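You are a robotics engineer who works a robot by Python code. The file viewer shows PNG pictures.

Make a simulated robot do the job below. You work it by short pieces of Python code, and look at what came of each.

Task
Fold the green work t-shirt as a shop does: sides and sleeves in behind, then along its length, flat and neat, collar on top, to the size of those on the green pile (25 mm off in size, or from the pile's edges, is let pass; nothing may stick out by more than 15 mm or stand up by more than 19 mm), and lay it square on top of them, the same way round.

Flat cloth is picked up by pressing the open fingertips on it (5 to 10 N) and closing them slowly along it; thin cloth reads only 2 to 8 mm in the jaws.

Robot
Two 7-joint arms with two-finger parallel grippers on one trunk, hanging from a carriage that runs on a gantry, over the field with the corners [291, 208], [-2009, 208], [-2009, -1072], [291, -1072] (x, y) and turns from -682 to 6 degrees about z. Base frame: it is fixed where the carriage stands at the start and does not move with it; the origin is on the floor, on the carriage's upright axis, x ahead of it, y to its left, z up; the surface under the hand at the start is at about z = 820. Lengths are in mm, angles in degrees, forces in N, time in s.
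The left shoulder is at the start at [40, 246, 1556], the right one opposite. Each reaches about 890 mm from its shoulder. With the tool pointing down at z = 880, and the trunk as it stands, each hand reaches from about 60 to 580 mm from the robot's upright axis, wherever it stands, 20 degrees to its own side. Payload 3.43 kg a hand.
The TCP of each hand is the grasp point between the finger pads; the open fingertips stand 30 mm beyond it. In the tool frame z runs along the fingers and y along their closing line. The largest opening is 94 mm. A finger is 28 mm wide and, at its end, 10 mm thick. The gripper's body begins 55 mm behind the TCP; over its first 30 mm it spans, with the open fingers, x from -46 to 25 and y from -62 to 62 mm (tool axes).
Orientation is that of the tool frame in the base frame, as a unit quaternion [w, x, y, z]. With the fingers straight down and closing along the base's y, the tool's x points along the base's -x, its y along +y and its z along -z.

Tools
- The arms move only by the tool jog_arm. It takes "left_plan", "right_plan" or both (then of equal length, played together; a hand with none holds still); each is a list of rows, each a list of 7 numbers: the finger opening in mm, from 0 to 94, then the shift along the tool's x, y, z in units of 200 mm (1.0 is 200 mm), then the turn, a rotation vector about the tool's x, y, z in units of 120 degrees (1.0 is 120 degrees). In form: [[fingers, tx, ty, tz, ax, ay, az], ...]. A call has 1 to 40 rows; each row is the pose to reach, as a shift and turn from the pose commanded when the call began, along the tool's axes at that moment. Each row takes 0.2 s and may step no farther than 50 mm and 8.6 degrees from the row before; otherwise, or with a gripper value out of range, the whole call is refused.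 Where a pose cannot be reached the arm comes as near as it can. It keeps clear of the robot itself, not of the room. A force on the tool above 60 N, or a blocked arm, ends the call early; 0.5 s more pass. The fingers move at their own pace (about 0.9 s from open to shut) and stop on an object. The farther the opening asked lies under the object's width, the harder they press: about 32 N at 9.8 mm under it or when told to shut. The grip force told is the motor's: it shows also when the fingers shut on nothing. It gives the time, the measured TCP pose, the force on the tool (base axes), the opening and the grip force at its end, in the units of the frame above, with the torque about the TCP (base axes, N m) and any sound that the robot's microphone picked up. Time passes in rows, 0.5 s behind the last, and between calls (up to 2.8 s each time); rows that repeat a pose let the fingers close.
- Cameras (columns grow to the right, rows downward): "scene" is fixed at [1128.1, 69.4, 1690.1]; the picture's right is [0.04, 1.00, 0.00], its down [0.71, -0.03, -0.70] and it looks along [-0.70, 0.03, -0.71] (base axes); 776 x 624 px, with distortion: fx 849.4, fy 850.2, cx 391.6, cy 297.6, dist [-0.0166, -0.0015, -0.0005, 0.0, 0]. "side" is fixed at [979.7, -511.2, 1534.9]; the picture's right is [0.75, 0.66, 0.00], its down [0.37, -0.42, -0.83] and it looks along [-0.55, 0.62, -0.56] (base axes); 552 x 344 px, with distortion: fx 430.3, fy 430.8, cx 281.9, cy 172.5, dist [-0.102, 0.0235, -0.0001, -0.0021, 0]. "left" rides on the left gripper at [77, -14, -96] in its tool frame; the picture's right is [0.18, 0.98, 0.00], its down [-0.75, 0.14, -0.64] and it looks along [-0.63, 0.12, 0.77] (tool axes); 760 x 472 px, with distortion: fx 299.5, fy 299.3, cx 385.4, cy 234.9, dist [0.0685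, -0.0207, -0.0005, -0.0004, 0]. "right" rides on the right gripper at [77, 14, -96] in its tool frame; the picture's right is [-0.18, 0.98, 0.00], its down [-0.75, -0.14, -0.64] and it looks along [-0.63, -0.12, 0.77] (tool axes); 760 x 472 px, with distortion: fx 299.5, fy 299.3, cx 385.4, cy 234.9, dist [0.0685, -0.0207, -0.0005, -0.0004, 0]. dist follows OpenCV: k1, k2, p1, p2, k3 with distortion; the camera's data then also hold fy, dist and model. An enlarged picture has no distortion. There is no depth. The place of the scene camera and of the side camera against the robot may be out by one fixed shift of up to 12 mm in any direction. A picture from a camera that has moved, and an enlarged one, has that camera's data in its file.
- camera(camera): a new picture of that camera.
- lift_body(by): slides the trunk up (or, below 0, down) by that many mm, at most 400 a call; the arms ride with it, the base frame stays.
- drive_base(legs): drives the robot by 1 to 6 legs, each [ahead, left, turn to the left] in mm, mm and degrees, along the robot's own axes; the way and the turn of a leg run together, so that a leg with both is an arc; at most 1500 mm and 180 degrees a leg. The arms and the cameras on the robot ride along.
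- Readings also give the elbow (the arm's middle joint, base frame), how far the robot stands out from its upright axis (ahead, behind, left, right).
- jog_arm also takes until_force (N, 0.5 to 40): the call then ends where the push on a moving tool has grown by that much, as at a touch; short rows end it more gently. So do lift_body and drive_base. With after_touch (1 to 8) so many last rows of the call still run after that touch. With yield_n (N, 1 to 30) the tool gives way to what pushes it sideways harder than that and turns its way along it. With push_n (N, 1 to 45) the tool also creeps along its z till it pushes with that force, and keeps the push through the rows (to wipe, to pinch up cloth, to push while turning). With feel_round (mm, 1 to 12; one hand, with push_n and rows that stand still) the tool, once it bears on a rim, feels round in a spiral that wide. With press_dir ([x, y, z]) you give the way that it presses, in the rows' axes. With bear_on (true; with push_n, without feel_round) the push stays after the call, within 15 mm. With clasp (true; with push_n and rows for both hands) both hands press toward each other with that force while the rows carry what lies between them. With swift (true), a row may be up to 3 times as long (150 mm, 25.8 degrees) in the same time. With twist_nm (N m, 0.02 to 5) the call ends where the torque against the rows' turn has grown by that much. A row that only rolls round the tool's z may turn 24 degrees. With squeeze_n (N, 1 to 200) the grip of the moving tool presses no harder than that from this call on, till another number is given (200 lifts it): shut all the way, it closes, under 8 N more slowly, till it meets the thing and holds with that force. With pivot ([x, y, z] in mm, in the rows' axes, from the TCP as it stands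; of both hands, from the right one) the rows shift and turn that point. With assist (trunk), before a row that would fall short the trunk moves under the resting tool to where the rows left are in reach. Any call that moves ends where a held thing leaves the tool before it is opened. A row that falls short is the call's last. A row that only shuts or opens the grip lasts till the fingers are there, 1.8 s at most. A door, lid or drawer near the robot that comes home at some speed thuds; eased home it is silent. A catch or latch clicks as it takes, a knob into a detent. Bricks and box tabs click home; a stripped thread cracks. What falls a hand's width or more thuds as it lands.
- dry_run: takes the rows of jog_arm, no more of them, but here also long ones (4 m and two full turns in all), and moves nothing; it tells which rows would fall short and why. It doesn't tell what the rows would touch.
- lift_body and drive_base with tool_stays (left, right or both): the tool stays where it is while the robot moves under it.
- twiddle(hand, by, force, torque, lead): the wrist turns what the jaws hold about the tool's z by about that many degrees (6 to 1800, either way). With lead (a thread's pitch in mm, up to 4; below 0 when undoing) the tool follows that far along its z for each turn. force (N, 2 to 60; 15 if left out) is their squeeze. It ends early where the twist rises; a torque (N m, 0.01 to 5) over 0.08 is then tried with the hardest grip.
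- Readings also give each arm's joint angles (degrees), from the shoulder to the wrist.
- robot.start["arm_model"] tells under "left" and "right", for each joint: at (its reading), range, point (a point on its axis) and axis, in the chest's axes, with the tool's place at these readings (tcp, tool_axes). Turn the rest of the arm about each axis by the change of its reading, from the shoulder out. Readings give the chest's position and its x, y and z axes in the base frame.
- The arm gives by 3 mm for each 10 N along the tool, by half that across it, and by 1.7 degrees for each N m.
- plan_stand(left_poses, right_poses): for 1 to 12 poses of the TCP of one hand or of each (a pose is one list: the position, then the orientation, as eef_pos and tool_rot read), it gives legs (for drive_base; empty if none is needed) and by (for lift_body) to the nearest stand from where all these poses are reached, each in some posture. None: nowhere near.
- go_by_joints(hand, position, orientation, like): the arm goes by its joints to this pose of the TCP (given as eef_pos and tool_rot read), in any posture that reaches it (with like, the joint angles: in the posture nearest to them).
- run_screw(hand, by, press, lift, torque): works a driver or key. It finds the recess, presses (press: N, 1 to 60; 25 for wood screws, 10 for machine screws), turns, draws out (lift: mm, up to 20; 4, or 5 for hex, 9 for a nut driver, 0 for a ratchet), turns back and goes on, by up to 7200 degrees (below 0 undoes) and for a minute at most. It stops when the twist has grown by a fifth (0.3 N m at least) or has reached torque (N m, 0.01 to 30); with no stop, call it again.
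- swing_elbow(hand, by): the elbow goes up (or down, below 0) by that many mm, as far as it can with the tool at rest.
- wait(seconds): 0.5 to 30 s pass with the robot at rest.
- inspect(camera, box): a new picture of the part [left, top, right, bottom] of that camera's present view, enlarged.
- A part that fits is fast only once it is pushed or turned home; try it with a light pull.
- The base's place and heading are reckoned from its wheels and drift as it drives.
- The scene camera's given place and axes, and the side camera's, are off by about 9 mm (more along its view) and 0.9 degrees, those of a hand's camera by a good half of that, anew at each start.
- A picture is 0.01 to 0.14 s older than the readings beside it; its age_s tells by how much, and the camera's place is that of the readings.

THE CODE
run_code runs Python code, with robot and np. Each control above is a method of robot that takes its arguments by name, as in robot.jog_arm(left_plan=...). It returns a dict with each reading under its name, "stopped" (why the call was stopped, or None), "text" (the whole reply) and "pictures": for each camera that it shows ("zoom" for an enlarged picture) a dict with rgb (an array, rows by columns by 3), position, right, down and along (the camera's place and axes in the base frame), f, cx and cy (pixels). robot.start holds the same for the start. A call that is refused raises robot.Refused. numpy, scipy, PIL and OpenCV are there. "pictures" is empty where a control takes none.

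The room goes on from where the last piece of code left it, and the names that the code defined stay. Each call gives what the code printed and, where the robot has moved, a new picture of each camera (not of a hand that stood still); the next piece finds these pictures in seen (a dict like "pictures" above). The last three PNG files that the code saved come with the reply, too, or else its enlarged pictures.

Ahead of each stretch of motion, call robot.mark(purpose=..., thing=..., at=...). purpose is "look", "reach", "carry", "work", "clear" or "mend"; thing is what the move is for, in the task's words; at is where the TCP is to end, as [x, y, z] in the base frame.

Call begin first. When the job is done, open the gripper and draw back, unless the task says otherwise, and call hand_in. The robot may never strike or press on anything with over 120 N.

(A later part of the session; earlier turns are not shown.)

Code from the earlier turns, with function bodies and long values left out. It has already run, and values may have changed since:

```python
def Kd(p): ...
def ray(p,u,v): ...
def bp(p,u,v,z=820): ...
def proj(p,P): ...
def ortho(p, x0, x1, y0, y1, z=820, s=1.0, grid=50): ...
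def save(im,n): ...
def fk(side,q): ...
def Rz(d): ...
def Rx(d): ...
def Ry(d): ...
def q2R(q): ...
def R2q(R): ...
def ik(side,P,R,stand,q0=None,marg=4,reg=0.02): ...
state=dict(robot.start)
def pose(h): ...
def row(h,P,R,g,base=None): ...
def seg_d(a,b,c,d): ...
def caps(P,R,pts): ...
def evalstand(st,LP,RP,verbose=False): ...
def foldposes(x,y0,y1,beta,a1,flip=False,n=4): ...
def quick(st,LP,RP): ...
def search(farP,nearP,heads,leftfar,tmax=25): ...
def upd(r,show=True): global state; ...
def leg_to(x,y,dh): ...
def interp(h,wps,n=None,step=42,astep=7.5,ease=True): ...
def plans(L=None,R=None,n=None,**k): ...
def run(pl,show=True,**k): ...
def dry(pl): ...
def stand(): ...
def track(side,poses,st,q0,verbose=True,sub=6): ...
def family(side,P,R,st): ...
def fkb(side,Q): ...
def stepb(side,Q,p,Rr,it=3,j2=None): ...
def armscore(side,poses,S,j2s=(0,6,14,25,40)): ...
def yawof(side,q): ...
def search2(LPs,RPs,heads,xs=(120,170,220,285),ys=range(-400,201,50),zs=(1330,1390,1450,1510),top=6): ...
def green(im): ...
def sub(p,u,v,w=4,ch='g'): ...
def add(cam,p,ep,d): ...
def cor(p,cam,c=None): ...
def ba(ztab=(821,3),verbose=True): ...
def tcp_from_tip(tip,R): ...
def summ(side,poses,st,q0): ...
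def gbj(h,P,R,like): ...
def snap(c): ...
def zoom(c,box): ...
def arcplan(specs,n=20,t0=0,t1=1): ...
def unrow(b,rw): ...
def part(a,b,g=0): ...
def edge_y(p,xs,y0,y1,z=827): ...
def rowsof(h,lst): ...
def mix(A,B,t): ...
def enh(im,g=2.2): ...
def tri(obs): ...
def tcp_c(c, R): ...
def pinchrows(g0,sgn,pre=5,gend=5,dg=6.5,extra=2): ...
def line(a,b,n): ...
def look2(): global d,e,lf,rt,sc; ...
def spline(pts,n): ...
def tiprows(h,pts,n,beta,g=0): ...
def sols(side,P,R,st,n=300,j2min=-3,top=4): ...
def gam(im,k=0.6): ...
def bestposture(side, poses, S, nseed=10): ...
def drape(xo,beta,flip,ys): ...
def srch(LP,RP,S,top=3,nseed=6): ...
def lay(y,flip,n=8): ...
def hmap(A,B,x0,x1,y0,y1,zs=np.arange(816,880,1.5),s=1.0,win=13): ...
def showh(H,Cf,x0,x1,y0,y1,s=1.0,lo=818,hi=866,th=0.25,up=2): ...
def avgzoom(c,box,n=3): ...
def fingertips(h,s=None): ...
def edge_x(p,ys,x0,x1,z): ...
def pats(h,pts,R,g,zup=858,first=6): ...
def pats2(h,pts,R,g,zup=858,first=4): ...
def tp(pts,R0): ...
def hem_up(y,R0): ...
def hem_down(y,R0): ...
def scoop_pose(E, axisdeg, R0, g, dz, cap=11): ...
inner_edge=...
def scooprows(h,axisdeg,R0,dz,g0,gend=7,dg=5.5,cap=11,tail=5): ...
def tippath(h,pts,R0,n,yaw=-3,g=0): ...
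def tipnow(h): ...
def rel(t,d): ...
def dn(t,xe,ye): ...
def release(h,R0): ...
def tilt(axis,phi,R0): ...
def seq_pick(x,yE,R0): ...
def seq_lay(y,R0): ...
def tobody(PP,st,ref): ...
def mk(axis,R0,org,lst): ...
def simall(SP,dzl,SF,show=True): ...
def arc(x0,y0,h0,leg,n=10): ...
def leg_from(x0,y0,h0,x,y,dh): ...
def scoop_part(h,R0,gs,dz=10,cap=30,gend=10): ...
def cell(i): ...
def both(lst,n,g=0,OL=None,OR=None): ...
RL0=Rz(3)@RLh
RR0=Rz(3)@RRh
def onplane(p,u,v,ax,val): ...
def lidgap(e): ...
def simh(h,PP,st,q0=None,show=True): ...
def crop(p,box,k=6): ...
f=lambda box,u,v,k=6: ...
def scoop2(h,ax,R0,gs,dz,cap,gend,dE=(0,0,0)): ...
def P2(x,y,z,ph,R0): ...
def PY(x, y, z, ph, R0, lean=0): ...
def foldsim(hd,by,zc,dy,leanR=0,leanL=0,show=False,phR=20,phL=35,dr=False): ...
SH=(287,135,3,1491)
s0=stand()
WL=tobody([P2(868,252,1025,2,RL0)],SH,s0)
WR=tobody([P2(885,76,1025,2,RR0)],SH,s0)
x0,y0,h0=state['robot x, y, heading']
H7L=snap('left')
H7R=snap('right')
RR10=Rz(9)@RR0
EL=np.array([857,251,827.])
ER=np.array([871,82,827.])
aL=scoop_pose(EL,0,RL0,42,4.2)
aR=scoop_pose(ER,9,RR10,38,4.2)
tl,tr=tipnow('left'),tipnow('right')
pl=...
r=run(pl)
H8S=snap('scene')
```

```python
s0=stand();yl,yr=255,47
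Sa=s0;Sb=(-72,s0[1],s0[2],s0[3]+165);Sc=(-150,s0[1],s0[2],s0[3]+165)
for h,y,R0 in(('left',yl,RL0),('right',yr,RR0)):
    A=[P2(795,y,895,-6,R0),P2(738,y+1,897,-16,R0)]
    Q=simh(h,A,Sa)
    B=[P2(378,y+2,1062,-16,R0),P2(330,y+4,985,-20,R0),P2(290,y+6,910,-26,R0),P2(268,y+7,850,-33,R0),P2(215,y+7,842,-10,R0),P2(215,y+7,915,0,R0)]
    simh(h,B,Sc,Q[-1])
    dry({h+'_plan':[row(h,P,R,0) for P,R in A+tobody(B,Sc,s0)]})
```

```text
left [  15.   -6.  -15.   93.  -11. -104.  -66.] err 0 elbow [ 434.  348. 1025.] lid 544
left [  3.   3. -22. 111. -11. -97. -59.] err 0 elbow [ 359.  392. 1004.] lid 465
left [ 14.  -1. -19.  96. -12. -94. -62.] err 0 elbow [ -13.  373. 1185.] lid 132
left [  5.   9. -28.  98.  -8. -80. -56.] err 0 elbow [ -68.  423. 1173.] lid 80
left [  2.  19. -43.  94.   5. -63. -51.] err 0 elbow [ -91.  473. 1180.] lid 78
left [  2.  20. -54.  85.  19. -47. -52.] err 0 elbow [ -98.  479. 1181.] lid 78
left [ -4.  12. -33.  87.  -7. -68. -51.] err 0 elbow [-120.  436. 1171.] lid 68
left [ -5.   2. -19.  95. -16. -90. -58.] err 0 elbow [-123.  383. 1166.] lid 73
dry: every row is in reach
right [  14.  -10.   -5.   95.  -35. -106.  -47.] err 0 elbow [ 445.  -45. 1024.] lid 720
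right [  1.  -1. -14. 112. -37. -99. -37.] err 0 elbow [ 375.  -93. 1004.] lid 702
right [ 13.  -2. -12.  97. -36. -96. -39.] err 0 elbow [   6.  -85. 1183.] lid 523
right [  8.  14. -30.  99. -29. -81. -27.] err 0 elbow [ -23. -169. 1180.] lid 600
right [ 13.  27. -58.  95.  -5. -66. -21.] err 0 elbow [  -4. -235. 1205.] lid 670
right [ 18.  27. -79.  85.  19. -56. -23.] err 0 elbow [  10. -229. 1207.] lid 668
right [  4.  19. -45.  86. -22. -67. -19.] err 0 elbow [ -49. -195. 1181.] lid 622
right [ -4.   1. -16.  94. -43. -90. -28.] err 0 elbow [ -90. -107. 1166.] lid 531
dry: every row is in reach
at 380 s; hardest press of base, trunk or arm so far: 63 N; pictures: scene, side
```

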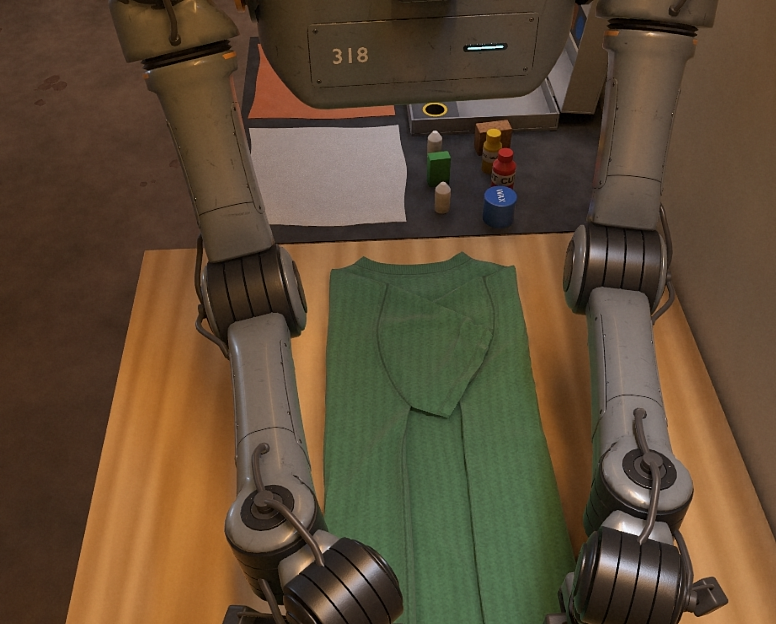

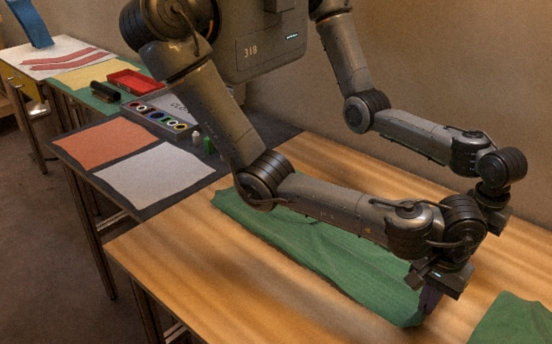

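```python
for Sc in((-245,115,s0[2],s0[3]+165),(-270,115,s0[2],s0[3]+165)):
  for h,y,R0 in(('left',yl,RL0),('right',yr,RR0)):
    A=[P2(795,y,895,-6,R0),P2(745,y+1,897,-12,R0)]
    Q=simh(h,A,Sa,show=False)
    B=[P2(385,y+2,1062,-12,R0),P2(330,y+4,985,-20,R0),P2(290,y+6,910,-26,R0),P2(268,y+7,850,-30,R0),P2(215,y+7,842,-10,R0),P2(215,y+7,915,0,R0)]
    simh(h,B,Sc,Q[-1])
    dry({h+'_plan':[row(h,P,R,0) for P,R in A+tobody(B,Sc,s0)]})
```

```text
left [ 32.  -5. -12.  69. -11. -90. -68.] err 0 elbow [ -11.  337. 1237.] lid 184
left [ 17.   2. -21.  80.  -8. -76. -64.] err 0 elbow [ -89.  371. 1192.] lid 102
left [ 10.   8. -29.  79.  -0. -60. -62.] err 0 elbow [-134.  400. 1179.] lid 79
left [  8.   9. -35.  71.   6. -47. -62.] err 0 elbow [-147.  402. 1176.] lid 75
left [  7.   4. -24.  71.  -8. -67. -62.] err 0 elbow [-146.  377. 1174.] lid 83
left [  9.  -2. -14.  79. -14. -88. -65.] err 0 elbow [-133.  349. 1177.] lid 103
dry: every row is in reach
right [ 33.  -4. -13.  69. -31. -90. -43.] err 0 elbow [  15.  -86. 1240.] lid 538
right [ 21.   7. -29.  79. -24. -76. -35.] err 0 elbow [ -44. -145. 1201.] lid 577
right [ 19.  15. -48.  78.  -8. -63. -31.] err 0 elbow [ -63. -186. 1197.] lid 615
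right [ 19.  15. -59.  69.   5. -52. -31.] err 0 elbow [ -67. -184. 1195.] lid 612
right [ 13.   8. -37.  69. -20. -66. -31.] err 0 elbow [ -89. -153. 1183.] lid 578
right [ 12.  -2. -17.  76. -34. -87. -36.] err 0 elbow [ -96. -104. 1181.] lid 529
dry: every row is in reach
left [ 37.  -6. -12.  61. -11. -86. -69.] err 0 elbow [ -13.  335. 1257.] lid 198
left [ 21.   1. -20.  74.  -8. -74. -65.] err 0 elbow [ -91.  364. 1202.] lid 114
left [ 14.   6. -28.  73.  -1. -59. -63.] err 0 elbow [-137.  388. 1184.] lid 87
left [ 11.   7. -33.  65.   5. -45. -63.] err 0 elbow [-151.  390. 1180.] lid 83
left [ 11.   2. -22.  66.  -7. -66. -64.] err 0 elbow [-147.  369. 1180.] lid 92
left [ 14.  -3. -14.  73. -13. -87. -66.] err 0 elbow [-133.  346. 1185.] lid 111
dry: every row is in reach
right [ 38.  -4. -13.  61. -29. -87. -44.] err 0 elbow [  12.  -86. 1259.] lid 542
right [ 25.   5. -28.  73. -22. -74. -38.] err 0 elbow [ -50. -136. 1211.] lid 569
right [ 21.  12. -45.  73.  -8. -61. -34.] err 0 elbow [ -75. -171. 1200.] lid 600
right [ 20.  12. -55.  64.   3. -50. -34.] err 0 elbow [ -83. -168. 1197.] lid 595
right [ 17.   6. -36.  64. -19. -65. -34.] err 0 elbow [ -96. -139. 1189.] lid 566
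right [ 16.  -2. -17.  71. -33. -86. -38.] err 0 elbow [ -98. -100. 1190.] lid 527
dry: every row is in reach
at 380 s; hardest press of base, trunk or arm so far: 63 N; pictures: scene, side
```

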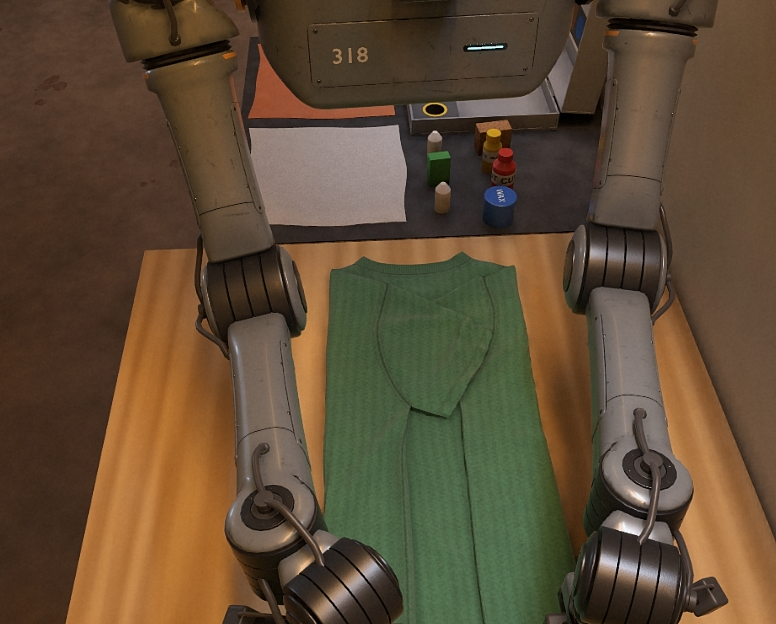

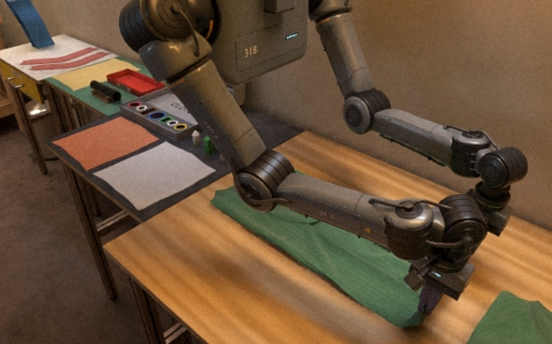

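```python
pl=plans(L=[(*P2(795,yl,893,-6,RL0),0),(*P2(742,yl+1,890,-12,RL0),0)],R=[(*P2(795,yr,893,-6,RR0),0),(*P2(742,yr+1,890,-12,RR0),0)],n=6)
assert dry(pl);r=run(pl,False);assert not r['stopped'];print(state['left_elbow'])
r=robot.lift_body(by=180);upd(r,False);assert not r['stopped']
x0,y0,h0=state['robot x, y, heading']
r=robot.drive_base(legs=[leg_to(x0-345,y0,0)]);upd(r,False);assert not r['stopped'];print(stand(),tipnow('left'),tipnow('right'),state['left_elbow'])
r=robot.drive_base(legs=[leg_to(-262,100,0)],tool_stays='both');upd(r);print(stand(),tipnow('left'),tipnow('right'),state['left_elbow'])
H9S=snap('scene');H9L=snap('left');H9R=snap('right')
save(np.hstack([gam(ortho(p,170,620,-20,340,z=828,s=1.3),0.8) for p in(H9S,H9L,H9R)]),'o.png')
```

```text
dry: every row is in reach
["left joints allow a turn about the tool's z of: [110.0, -290.0]", "right joints allow a turn about the tool's z of: [20.0, -60.0]", 'hardest press of base, trunk or arm so far: 63 N', 'stops so far: 5']
[370.0, 376.0, 1006.0]
(-57.3, 135.5, 3.2, 1521.1) [ 397.1  255.9 1069.6] [ 397.5   49.6 1068.8] [26.0, 378.0, 1186.0]
t 392.4 stopped None base [-260.3, 97.6, 2.9] chest [-259.4, 99.6, 1521.1]
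left [394.2, 254.9, 1099.2] [0.073, 0.705, 0.701, 0.075] F [-1.5, -2.9, 2.0] open 6.1 grip 25.6 q [37.7, -4.6, -10.8, 59.2, -11.9, -85.1, -69.4]
right [393.9, 48.7, 1098.3] [-0.071, 0.704, -0.703, 0.077] F [-1.4, -0.5, -0.5] open 4.1 grip 31.9 q [40.4, -4.7, -16.7, 55.8, -28.6, -83.9, -42.2]
(-259.4, 99.6, 2.9, 1521.1) [ 400.4  255.  1069.9] [ 400.1   48.5 1069. ] [1.0, 325.0, 1273.0]
at 393 s; hardest press of base, trunk or arm so far: 63 N; pictures: scene, right, left, side, o.png
```

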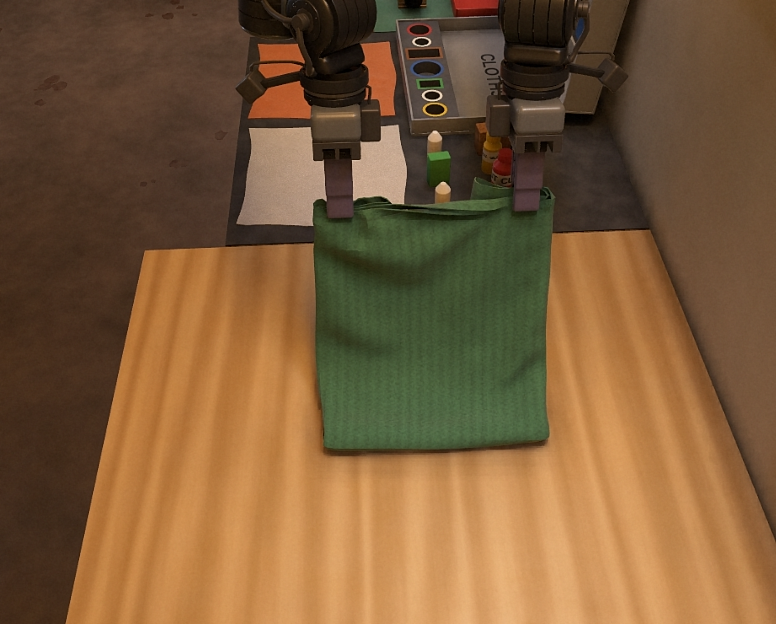

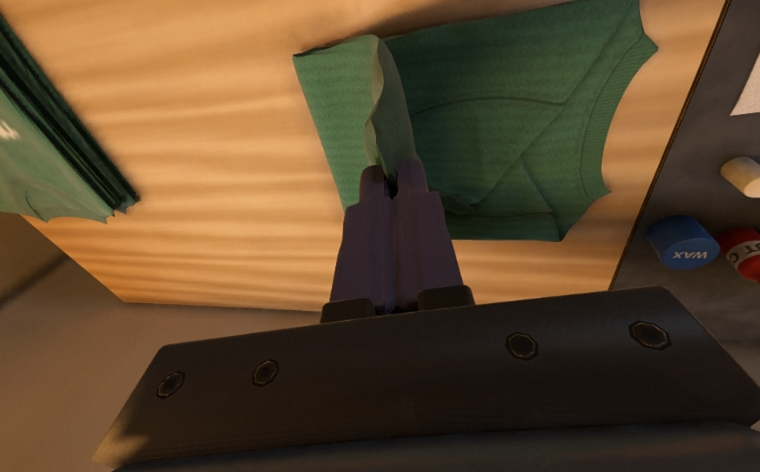

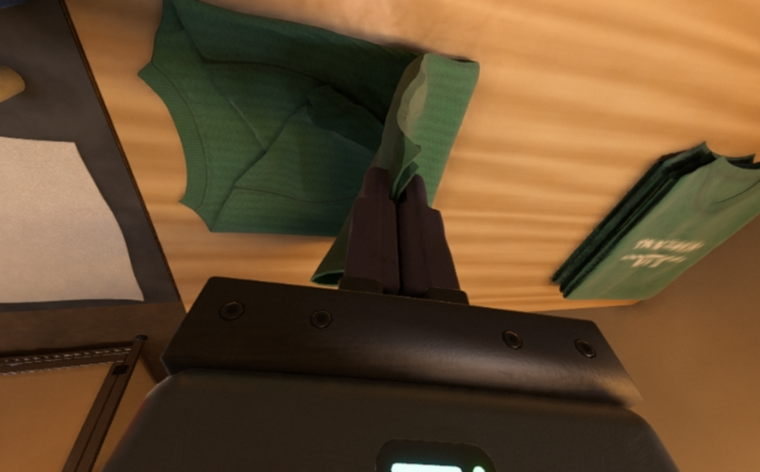

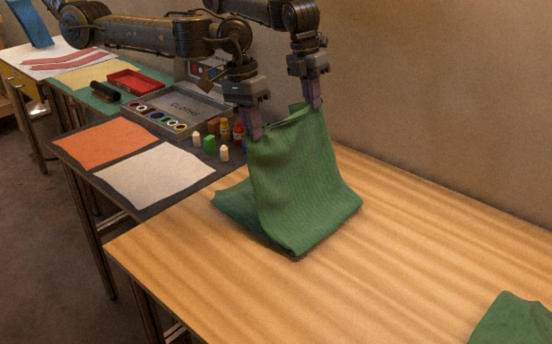

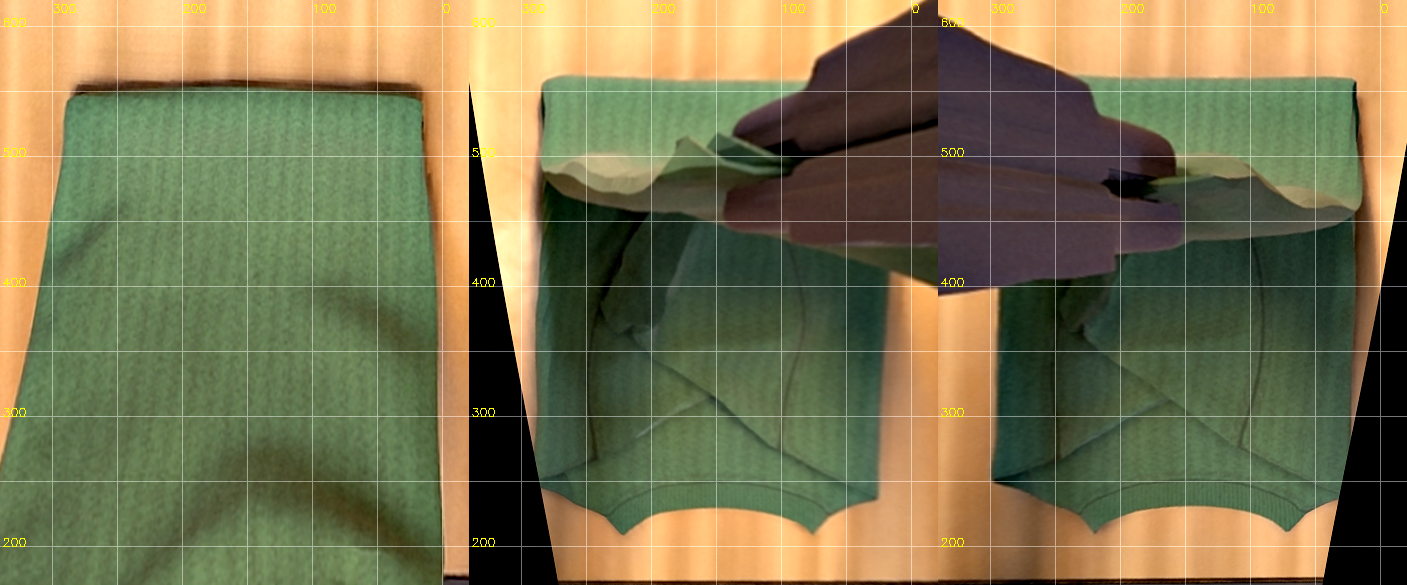

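```python
robot.mark(purpose='work',thing='green work t-shirt: lay the hem on the shoulders',at=[252,262,876])
W={}
for h,y,R0,xe in(('left',255,RL0,267),('right',48.5,RR0,263)):
    W[h]=[P2(xe+70,y+3,1003,-19,R0),P2(xe+22,y+5,918,-25,R0),P2(xe+4,y+6,868,-29,R0),P2(xe,y+6,846,-30,R0)]
simh('left',W['left'],stand())
pl=plans(L=[(P,R,0) for P,R in W['left']],R=[(P,R,0) for P,R in W['right']],n=13)
if dry(pl) and min(lidgap(Rz(stand()[2])@fk('left',q)[2][3]+[stand()[0],stand()[1],stand()[3]]) for q in simh('left',W['left'],stand(),show=False))>85:
    r=run(pl);print(state['left_elbow'],lidgap(np.array(state['left_elbow'])))
    I0S=zoom('scene',[290,220,590,480]);I0L=snap('left');I0R=snap('right')
    save(gam(ortho(I0S,170,620,-20,340,z=838,s=1.8),0.8),'o.png')
    save(np.vstack([gam(zoom('left',[150,20,660,260])['rgb'],0.7),gam(zoom('right',[90,20,670,280])['rgb'],0.7)]),'a.png')
```

```text
left [ 21.   1. -17.  75. -10. -76. -66.] err 0 elbow [ -84.  352. 1215.] lid 133
left [ 12.   7. -26.  75.  -2. -59. -64.] err 0 elbow [-138.  378. 1196.] lid 102
left [ 10.   8. -30.  69.   3. -47. -64.] err 0 elbow [-151.  382. 1192.] lid 97
left [ 10.   7. -31.  64.   4. -42. -64.] err 0 elbow [-149.  377. 1193.] lid 99
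dry: every row is in reach
t 395.8 stopped None base [-260.4, 97.5, 2.9] chest [-259.5, 99.5, 1521.2]
left [251.7, 260.8, 872.7] [0.185, 0.682, 0.684, 0.182] F [2.3, -4.5, 1.7] open 5.9 grip 25.1 q [9.8, 7.7, -31.7, 64.3, 4.0, -42.2, -62.6]
right [247.7, 55.0, 872.2] [0.181, -0.681, 0.685, -0.183] F [-1.3, 0.3, 2.3] open 4.1 grip 31.2 q [21.9, 10.5, -61.5, 60.4, 4.2, -48.7, -28.5]
["left joints allow a turn about the tool's z of: [230.0, -70.0]", "right joints allow a turn about the tool's z of: [100.0, -250.0]", 'hardest press of base, trunk or arm so far: 63 N', 'stops so far: 5']
[-149.0, 380.0, 1193.0] 98.48857801796105
at 396 s; hardest press of base, trunk or arm so far: 63 N; pictures: scene, right, left, side, o.png, a.png
```

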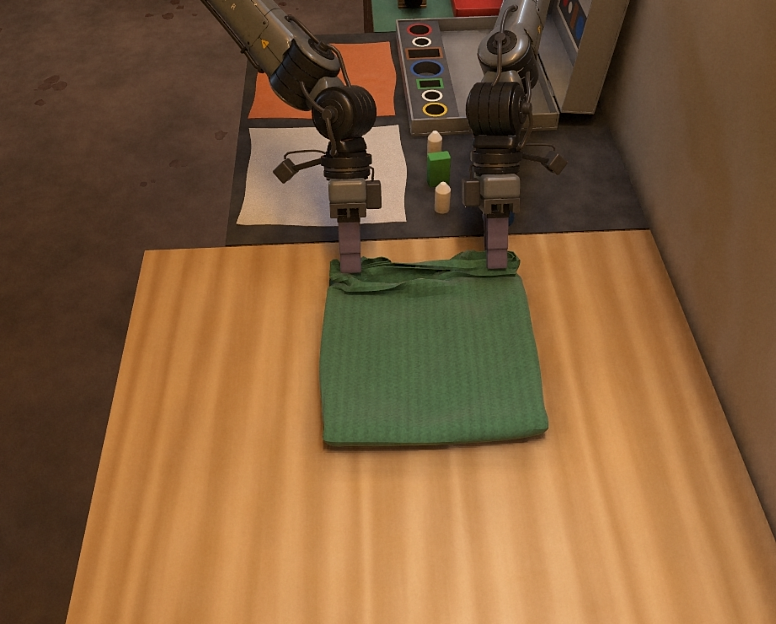

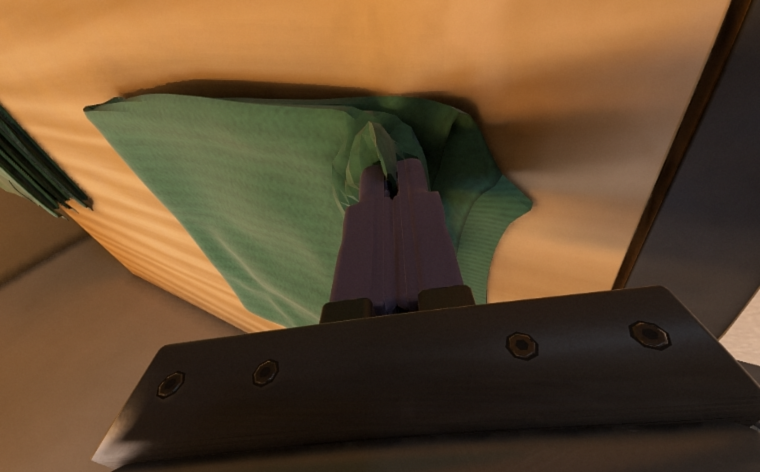

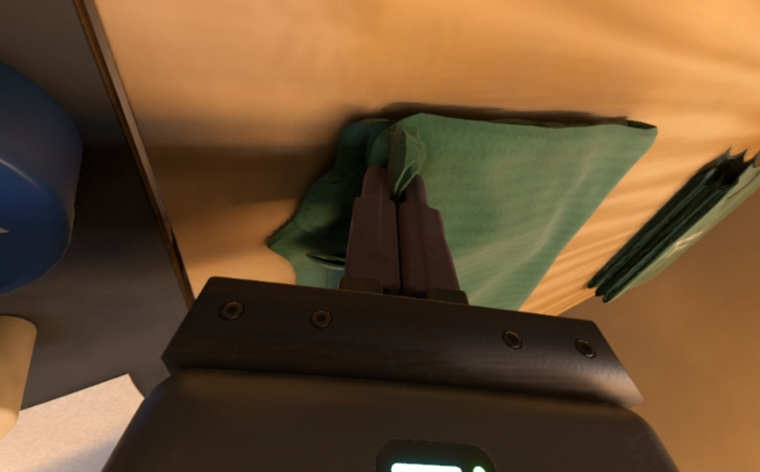

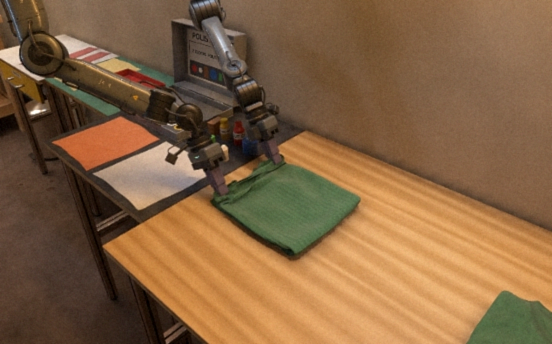

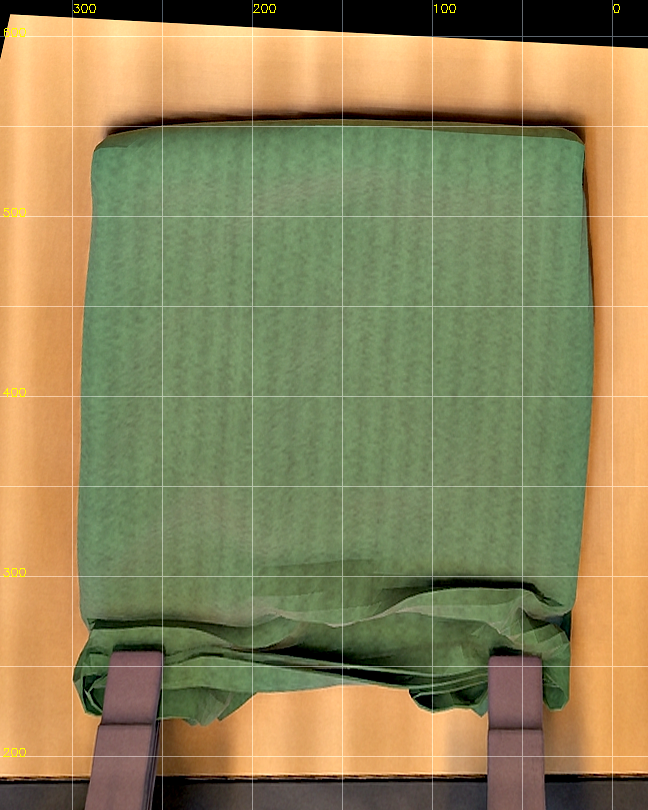

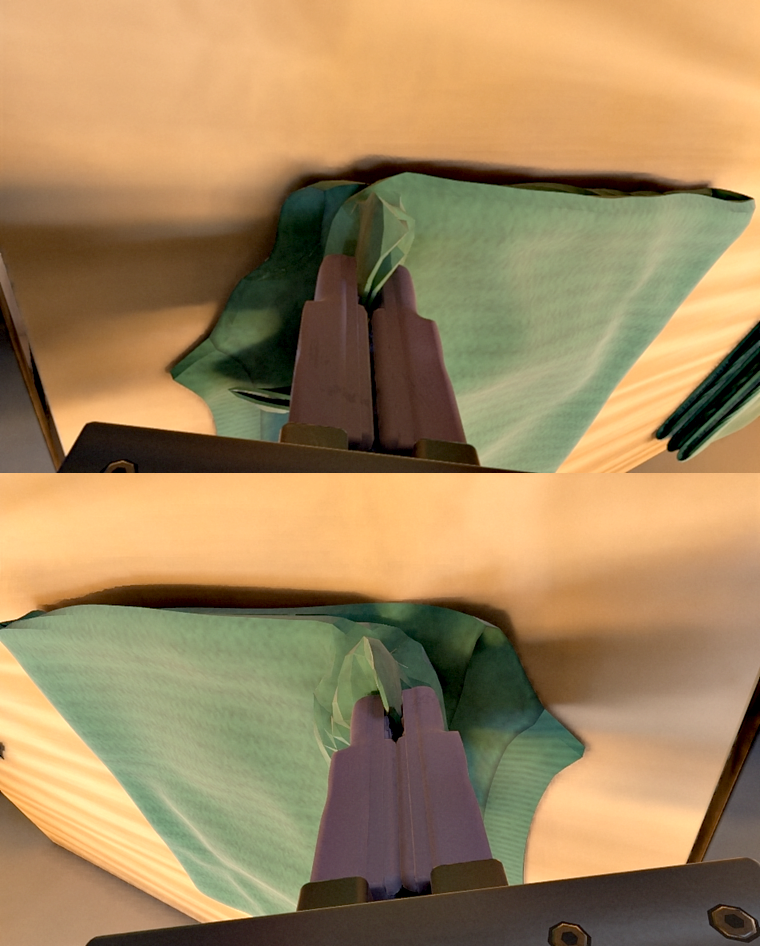

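```python
tl,tr=tipnow('left'),tipnow('right')
pl=plans(L=[(*P2(tl[0]-3,tl[1],864,-30,RL0),0),(*P2(tl[0]-12,tl[1]-1,850,-32,RL0),0)],R=[(*P2(tr[0]-5,tr[1],868,-30,RR0),0),(*P2(tr[0]-16,tr[1]-1,850,-32,RR0),0)],n=6)
if dry(pl):
    r=run(pl);print(state['left_elbow'],lidgap(np.array(state['left_elbow'])),tipnow('left'),tipnow('right'))
    I1S=zoom('scene',[290,220,590,480])
    save(gam(ortho(I1S,170,620,-20,340,z=838,s=1.8),0.8),'o.png');save(gam(zoom('side',[200,140,330,230])['rgb']),'b.png')
    save(np.vstack([gam(zoom('left',[150,20,660,260])['rgb'],0.7),gam(zoom('right',[90,20,670,280])['rgb'],0.7)]),'a.png')
```

```text
dry: every row is in reach
t 397.5 stopped None base [-260.4, 97.5, 2.9] chest [-259.6, 99.5, 1521.1]
left [238.7, 259.3, 874.7] [0.192, 0.68, 0.68, 0.195] F [2.9, -3.9, 3.2] open 5.9 grip 25.0 q [7.5, 9.1, -33.8, 67.6, 7.0, -41.6, -62.7]
right [231.3, 53.0, 875.1] [-0.196, 0.681, -0.679, 0.193] F [-2.2, -2.3, 1.1] open 4.1 grip 32.2 q [20.3, 13.2, -64.8, 65.1, 8.3, -48.9, -28.6]
["left joints allow a turn about the tool's z of: [230.0, -70.0]", "right joints allow a turn about the tool's z of: [110.0, -250.0]", 'hardest press of base, trunk or arm so far: 63 N', 'stops so far: 5']
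[-163.0, 387.0, 1190.0] 93.04837451562494 [254.5 259.4 849.2] [247.2  53.1 849.6]
at 398 s; hardest press of base, trunk or arm so far: 63 N; pictures: scene, right, left, side, o.png, b.png, a.png
```

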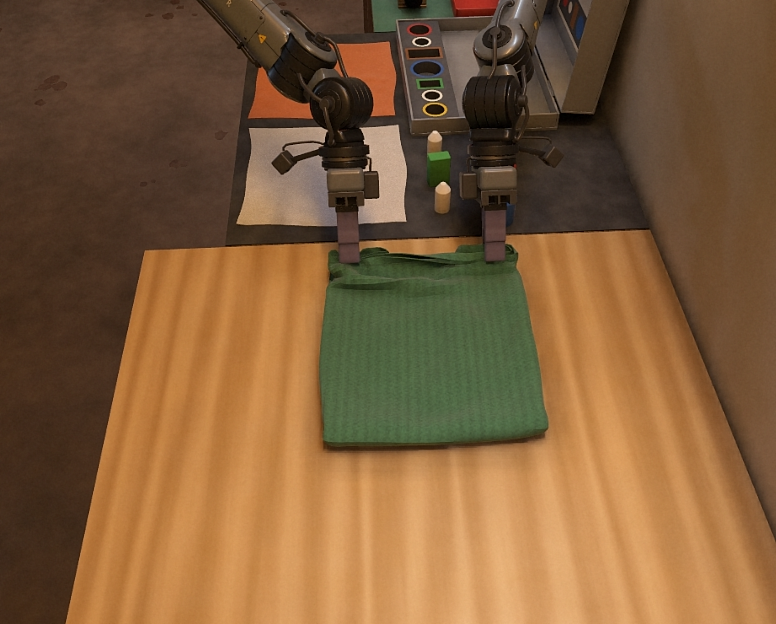

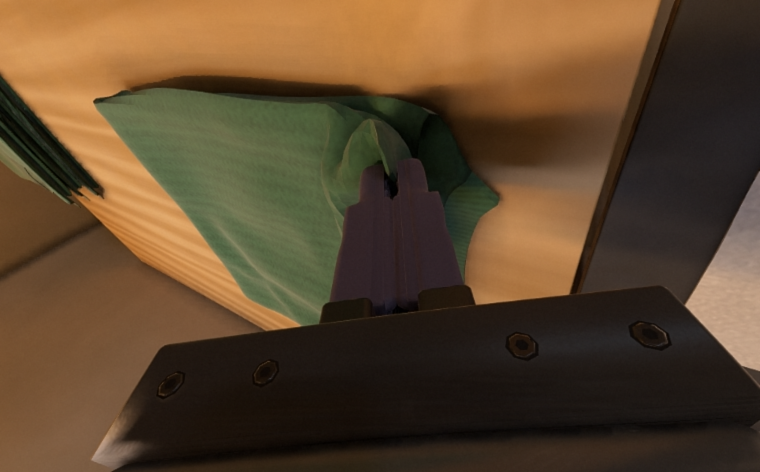

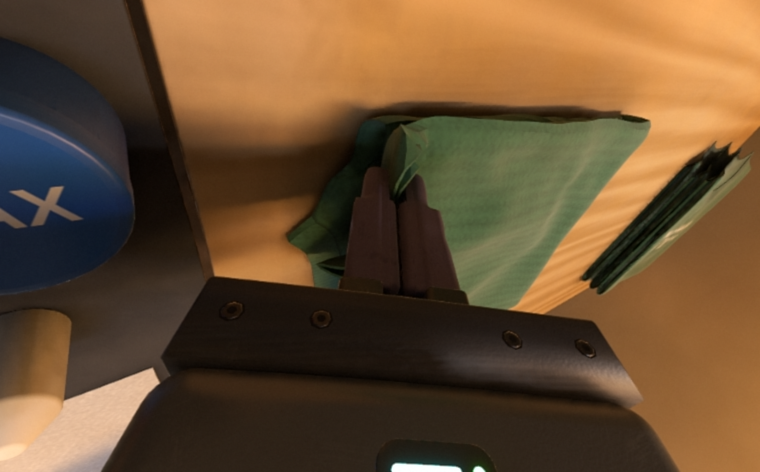

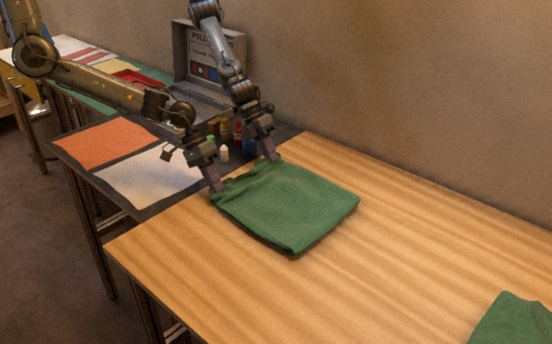

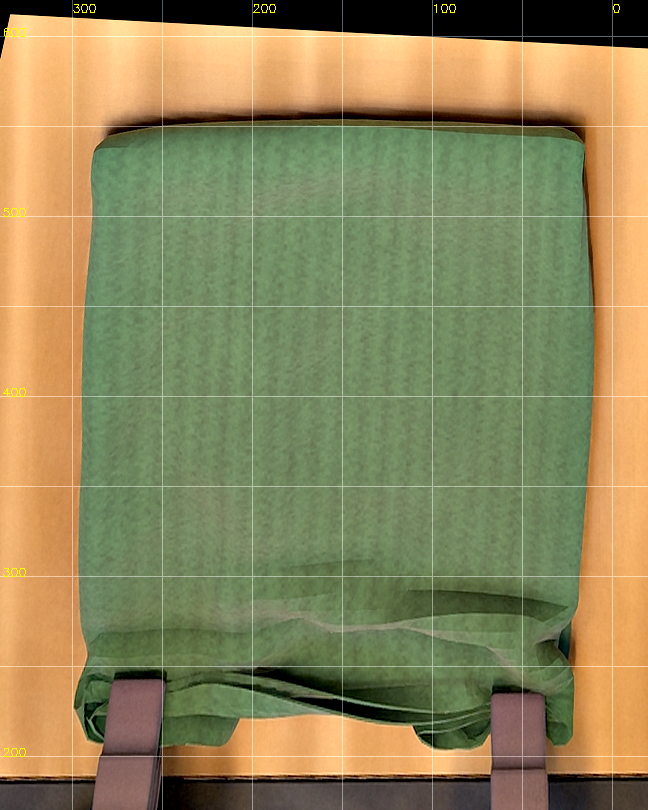

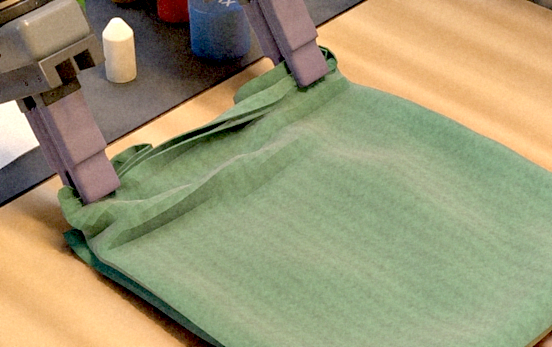

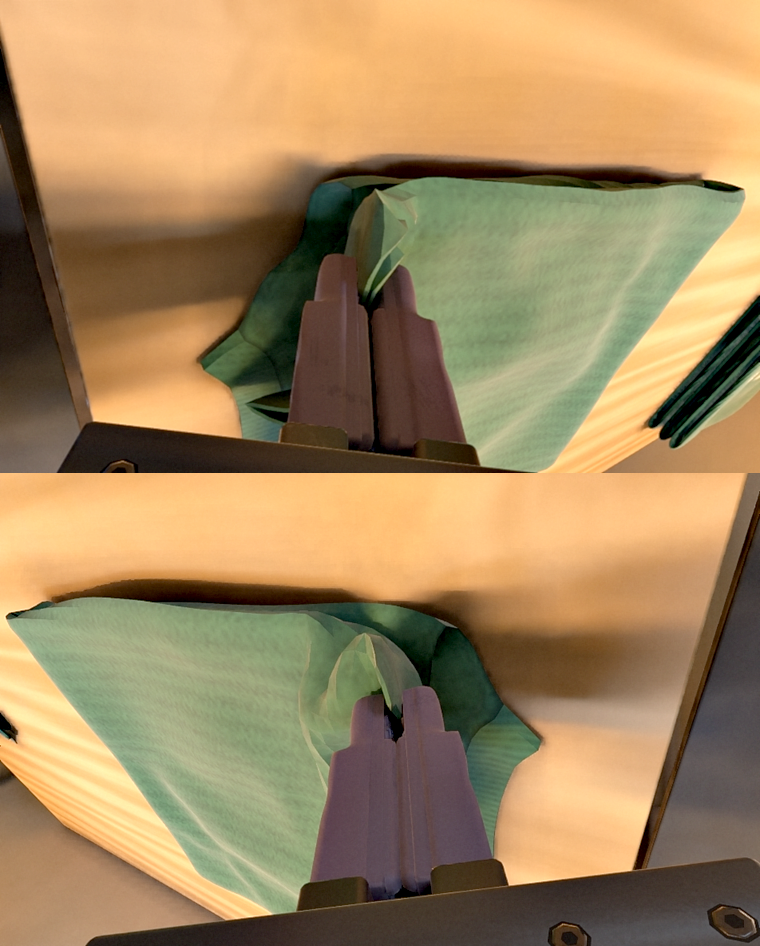

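```python
robot.mark(purpose='mend',thing='green work t-shirt: set the length fold 12 mm farther out',at=[690,258,1095])
W={}
for h,y,R0,xe in(('left',259,RL0,252),('right',52.5,RR0,248)):
    W[h]=[P2(xe+14,y,880,-28,R0),P2(xe+55,y,950,-22,R0),P2(xe+110,y-1,1025,-16,R0),P2(400,y-2,1068,-12,R0)]
pl=plans(L=[(P,R,0) for P,R in W['left']],R=[(P,R,0) for P,R in W['right']],n=10)
assert dry(pl);r=run(pl,False);assert not r['stopped']
x0,y0,h0=state['robot x, y, heading']
r=robot.drive_base(legs=[leg_to(x0+300,y0-3,0)]);upd(r);print(tipnow('left'),tipnow('right'))
```

```text
dry: every row is in reach
["left joints allow a turn about the tool's z of: [240.0, -190.0]", "right joints allow a turn about the tool's z of: [190.0, -240.0]", 'hardest press of base, trunk or arm so far: 63 N', 'stops so far: 5']
t 403.1 stopped None base [45.7, 96.3, 2.9] chest [44.5, 95.7, 1521.1]
left [696.9, 254.8, 1097.9] [0.075, 0.704, 0.702, 0.075] F [2.0, -3.4, 1.0] open 5.9 grip 24.9 q [37.5, -4.0, -10.3, 59.5, -15.4, -84.7, -66.4]
right [696.4, 48.9, 1097.9] [-0.075, 0.704, -0.702, 0.078] F [-0.3, -0.9, -0.3] open 4.1 grip 31.6 q [40.5, -4.4, -17.1, 55.9, -31.5, -83.2, -39.1]
[ 703.2  254.8 1068.6] [ 702.9   48.8 1068.6]
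at 403 s; hardest press of base, trunk or arm so far: 63 N; pictures: scene, right, left, side
```

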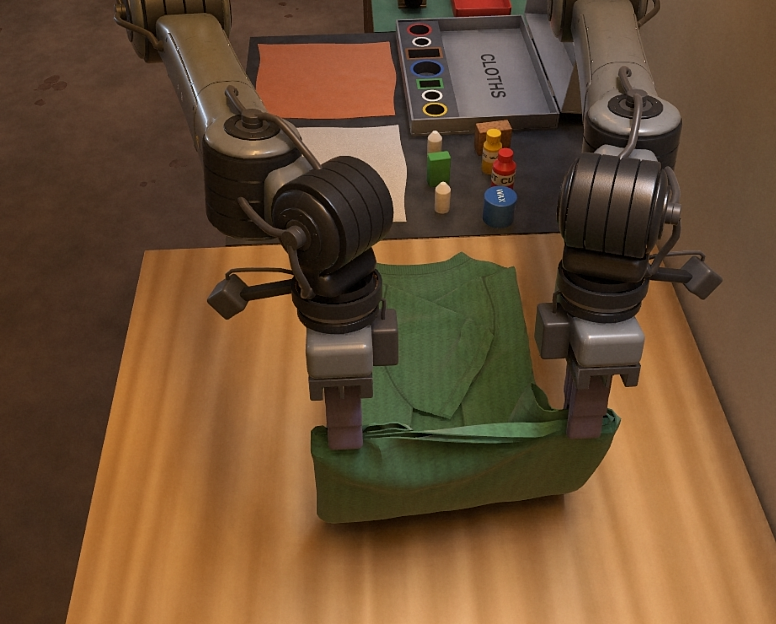

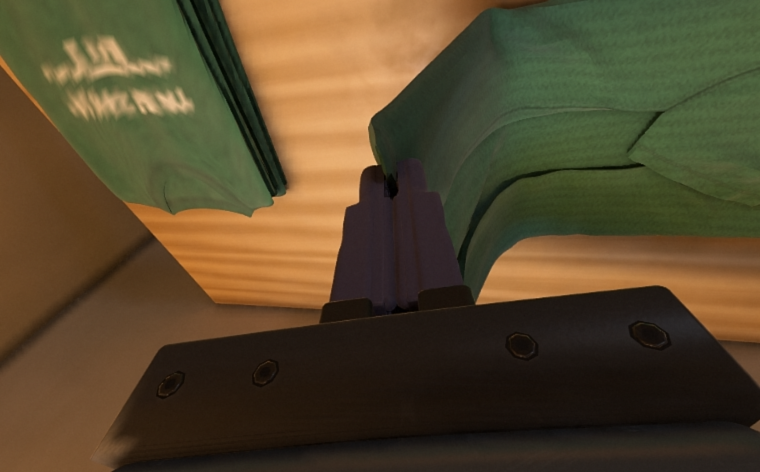

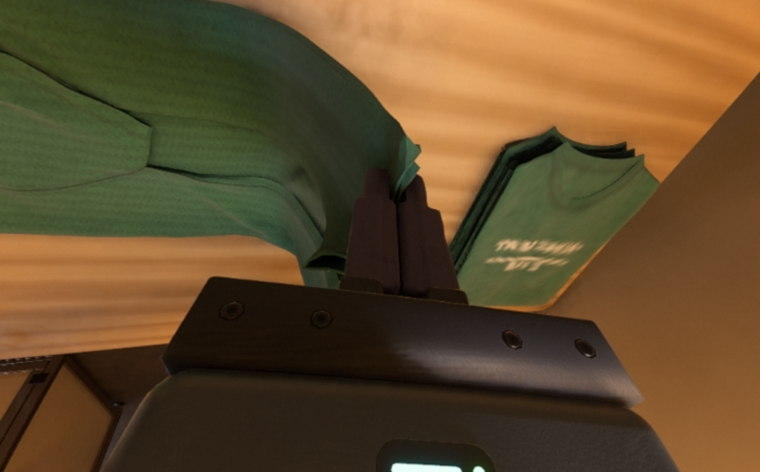

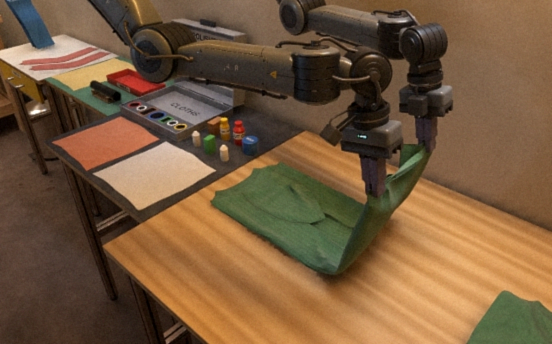

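```python
robot.mark(purpose='work',thing='green work t-shirt: fold along its length',at=[256,260,876])
x0,y0,h0=state['robot x, y, heading']
r=robot.drive_base(legs=[leg_to(x0-272,y0-2,0)]);upd(r);print(tipnow('left'),tipnow('right'),stand())
I2L=snap('left');I2R=snap('right');I2S=zoom('scene',[290,220,590,480])
print(edge_x(I2L,[200,240,270],640,480,832),edge_x(I2R,[30,60,100,150],640,480,832),edge_x(I2S,[40,100,150,200,260],640,480,830))
save(np.hstack([gam(ortho(p,170,620,-20,340,z=828,s=1.3),0.8) for p in(I2S,I2L,I2R)]),'o.png')
```

```text
t 405.8 stopped None base [-221.7, 94.8, 2.6] chest [-223.5, 95.3, 1521.1]
left [429.7, 251.3, 1097.8] [0.075, 0.705, 0.701, 0.075] F [0.2, -3.4, 1.4] open 5.9 grip 24.8 q [37.5, -4.0, -10.3, 59.5, -15.4, -84.7, -66.4]
right [428.2, 45.5, 1097.8] [0.075, -0.703, 0.703, -0.078] F [-1.1, -0.9, -0.2] open 4.1 grip 31.9 q [40.5, -4.4, -17.1, 55.8, -31.5, -83.2, -39.1]
[ 436.   251.3 1068.5] [ 434.7   45.4 1068.5] (-223.5, 95.3, 2.6, 1521.1)
[565.5, 564.5, 563.0] [568.5, 568.0, 567.5, 568.5] [565.0, 566.5, 566.0, 564.0, 565.5]
at 407 s; hardest press of base, trunk or arm so far: 63 N; pictures: scene, right, left, side, o.png
```

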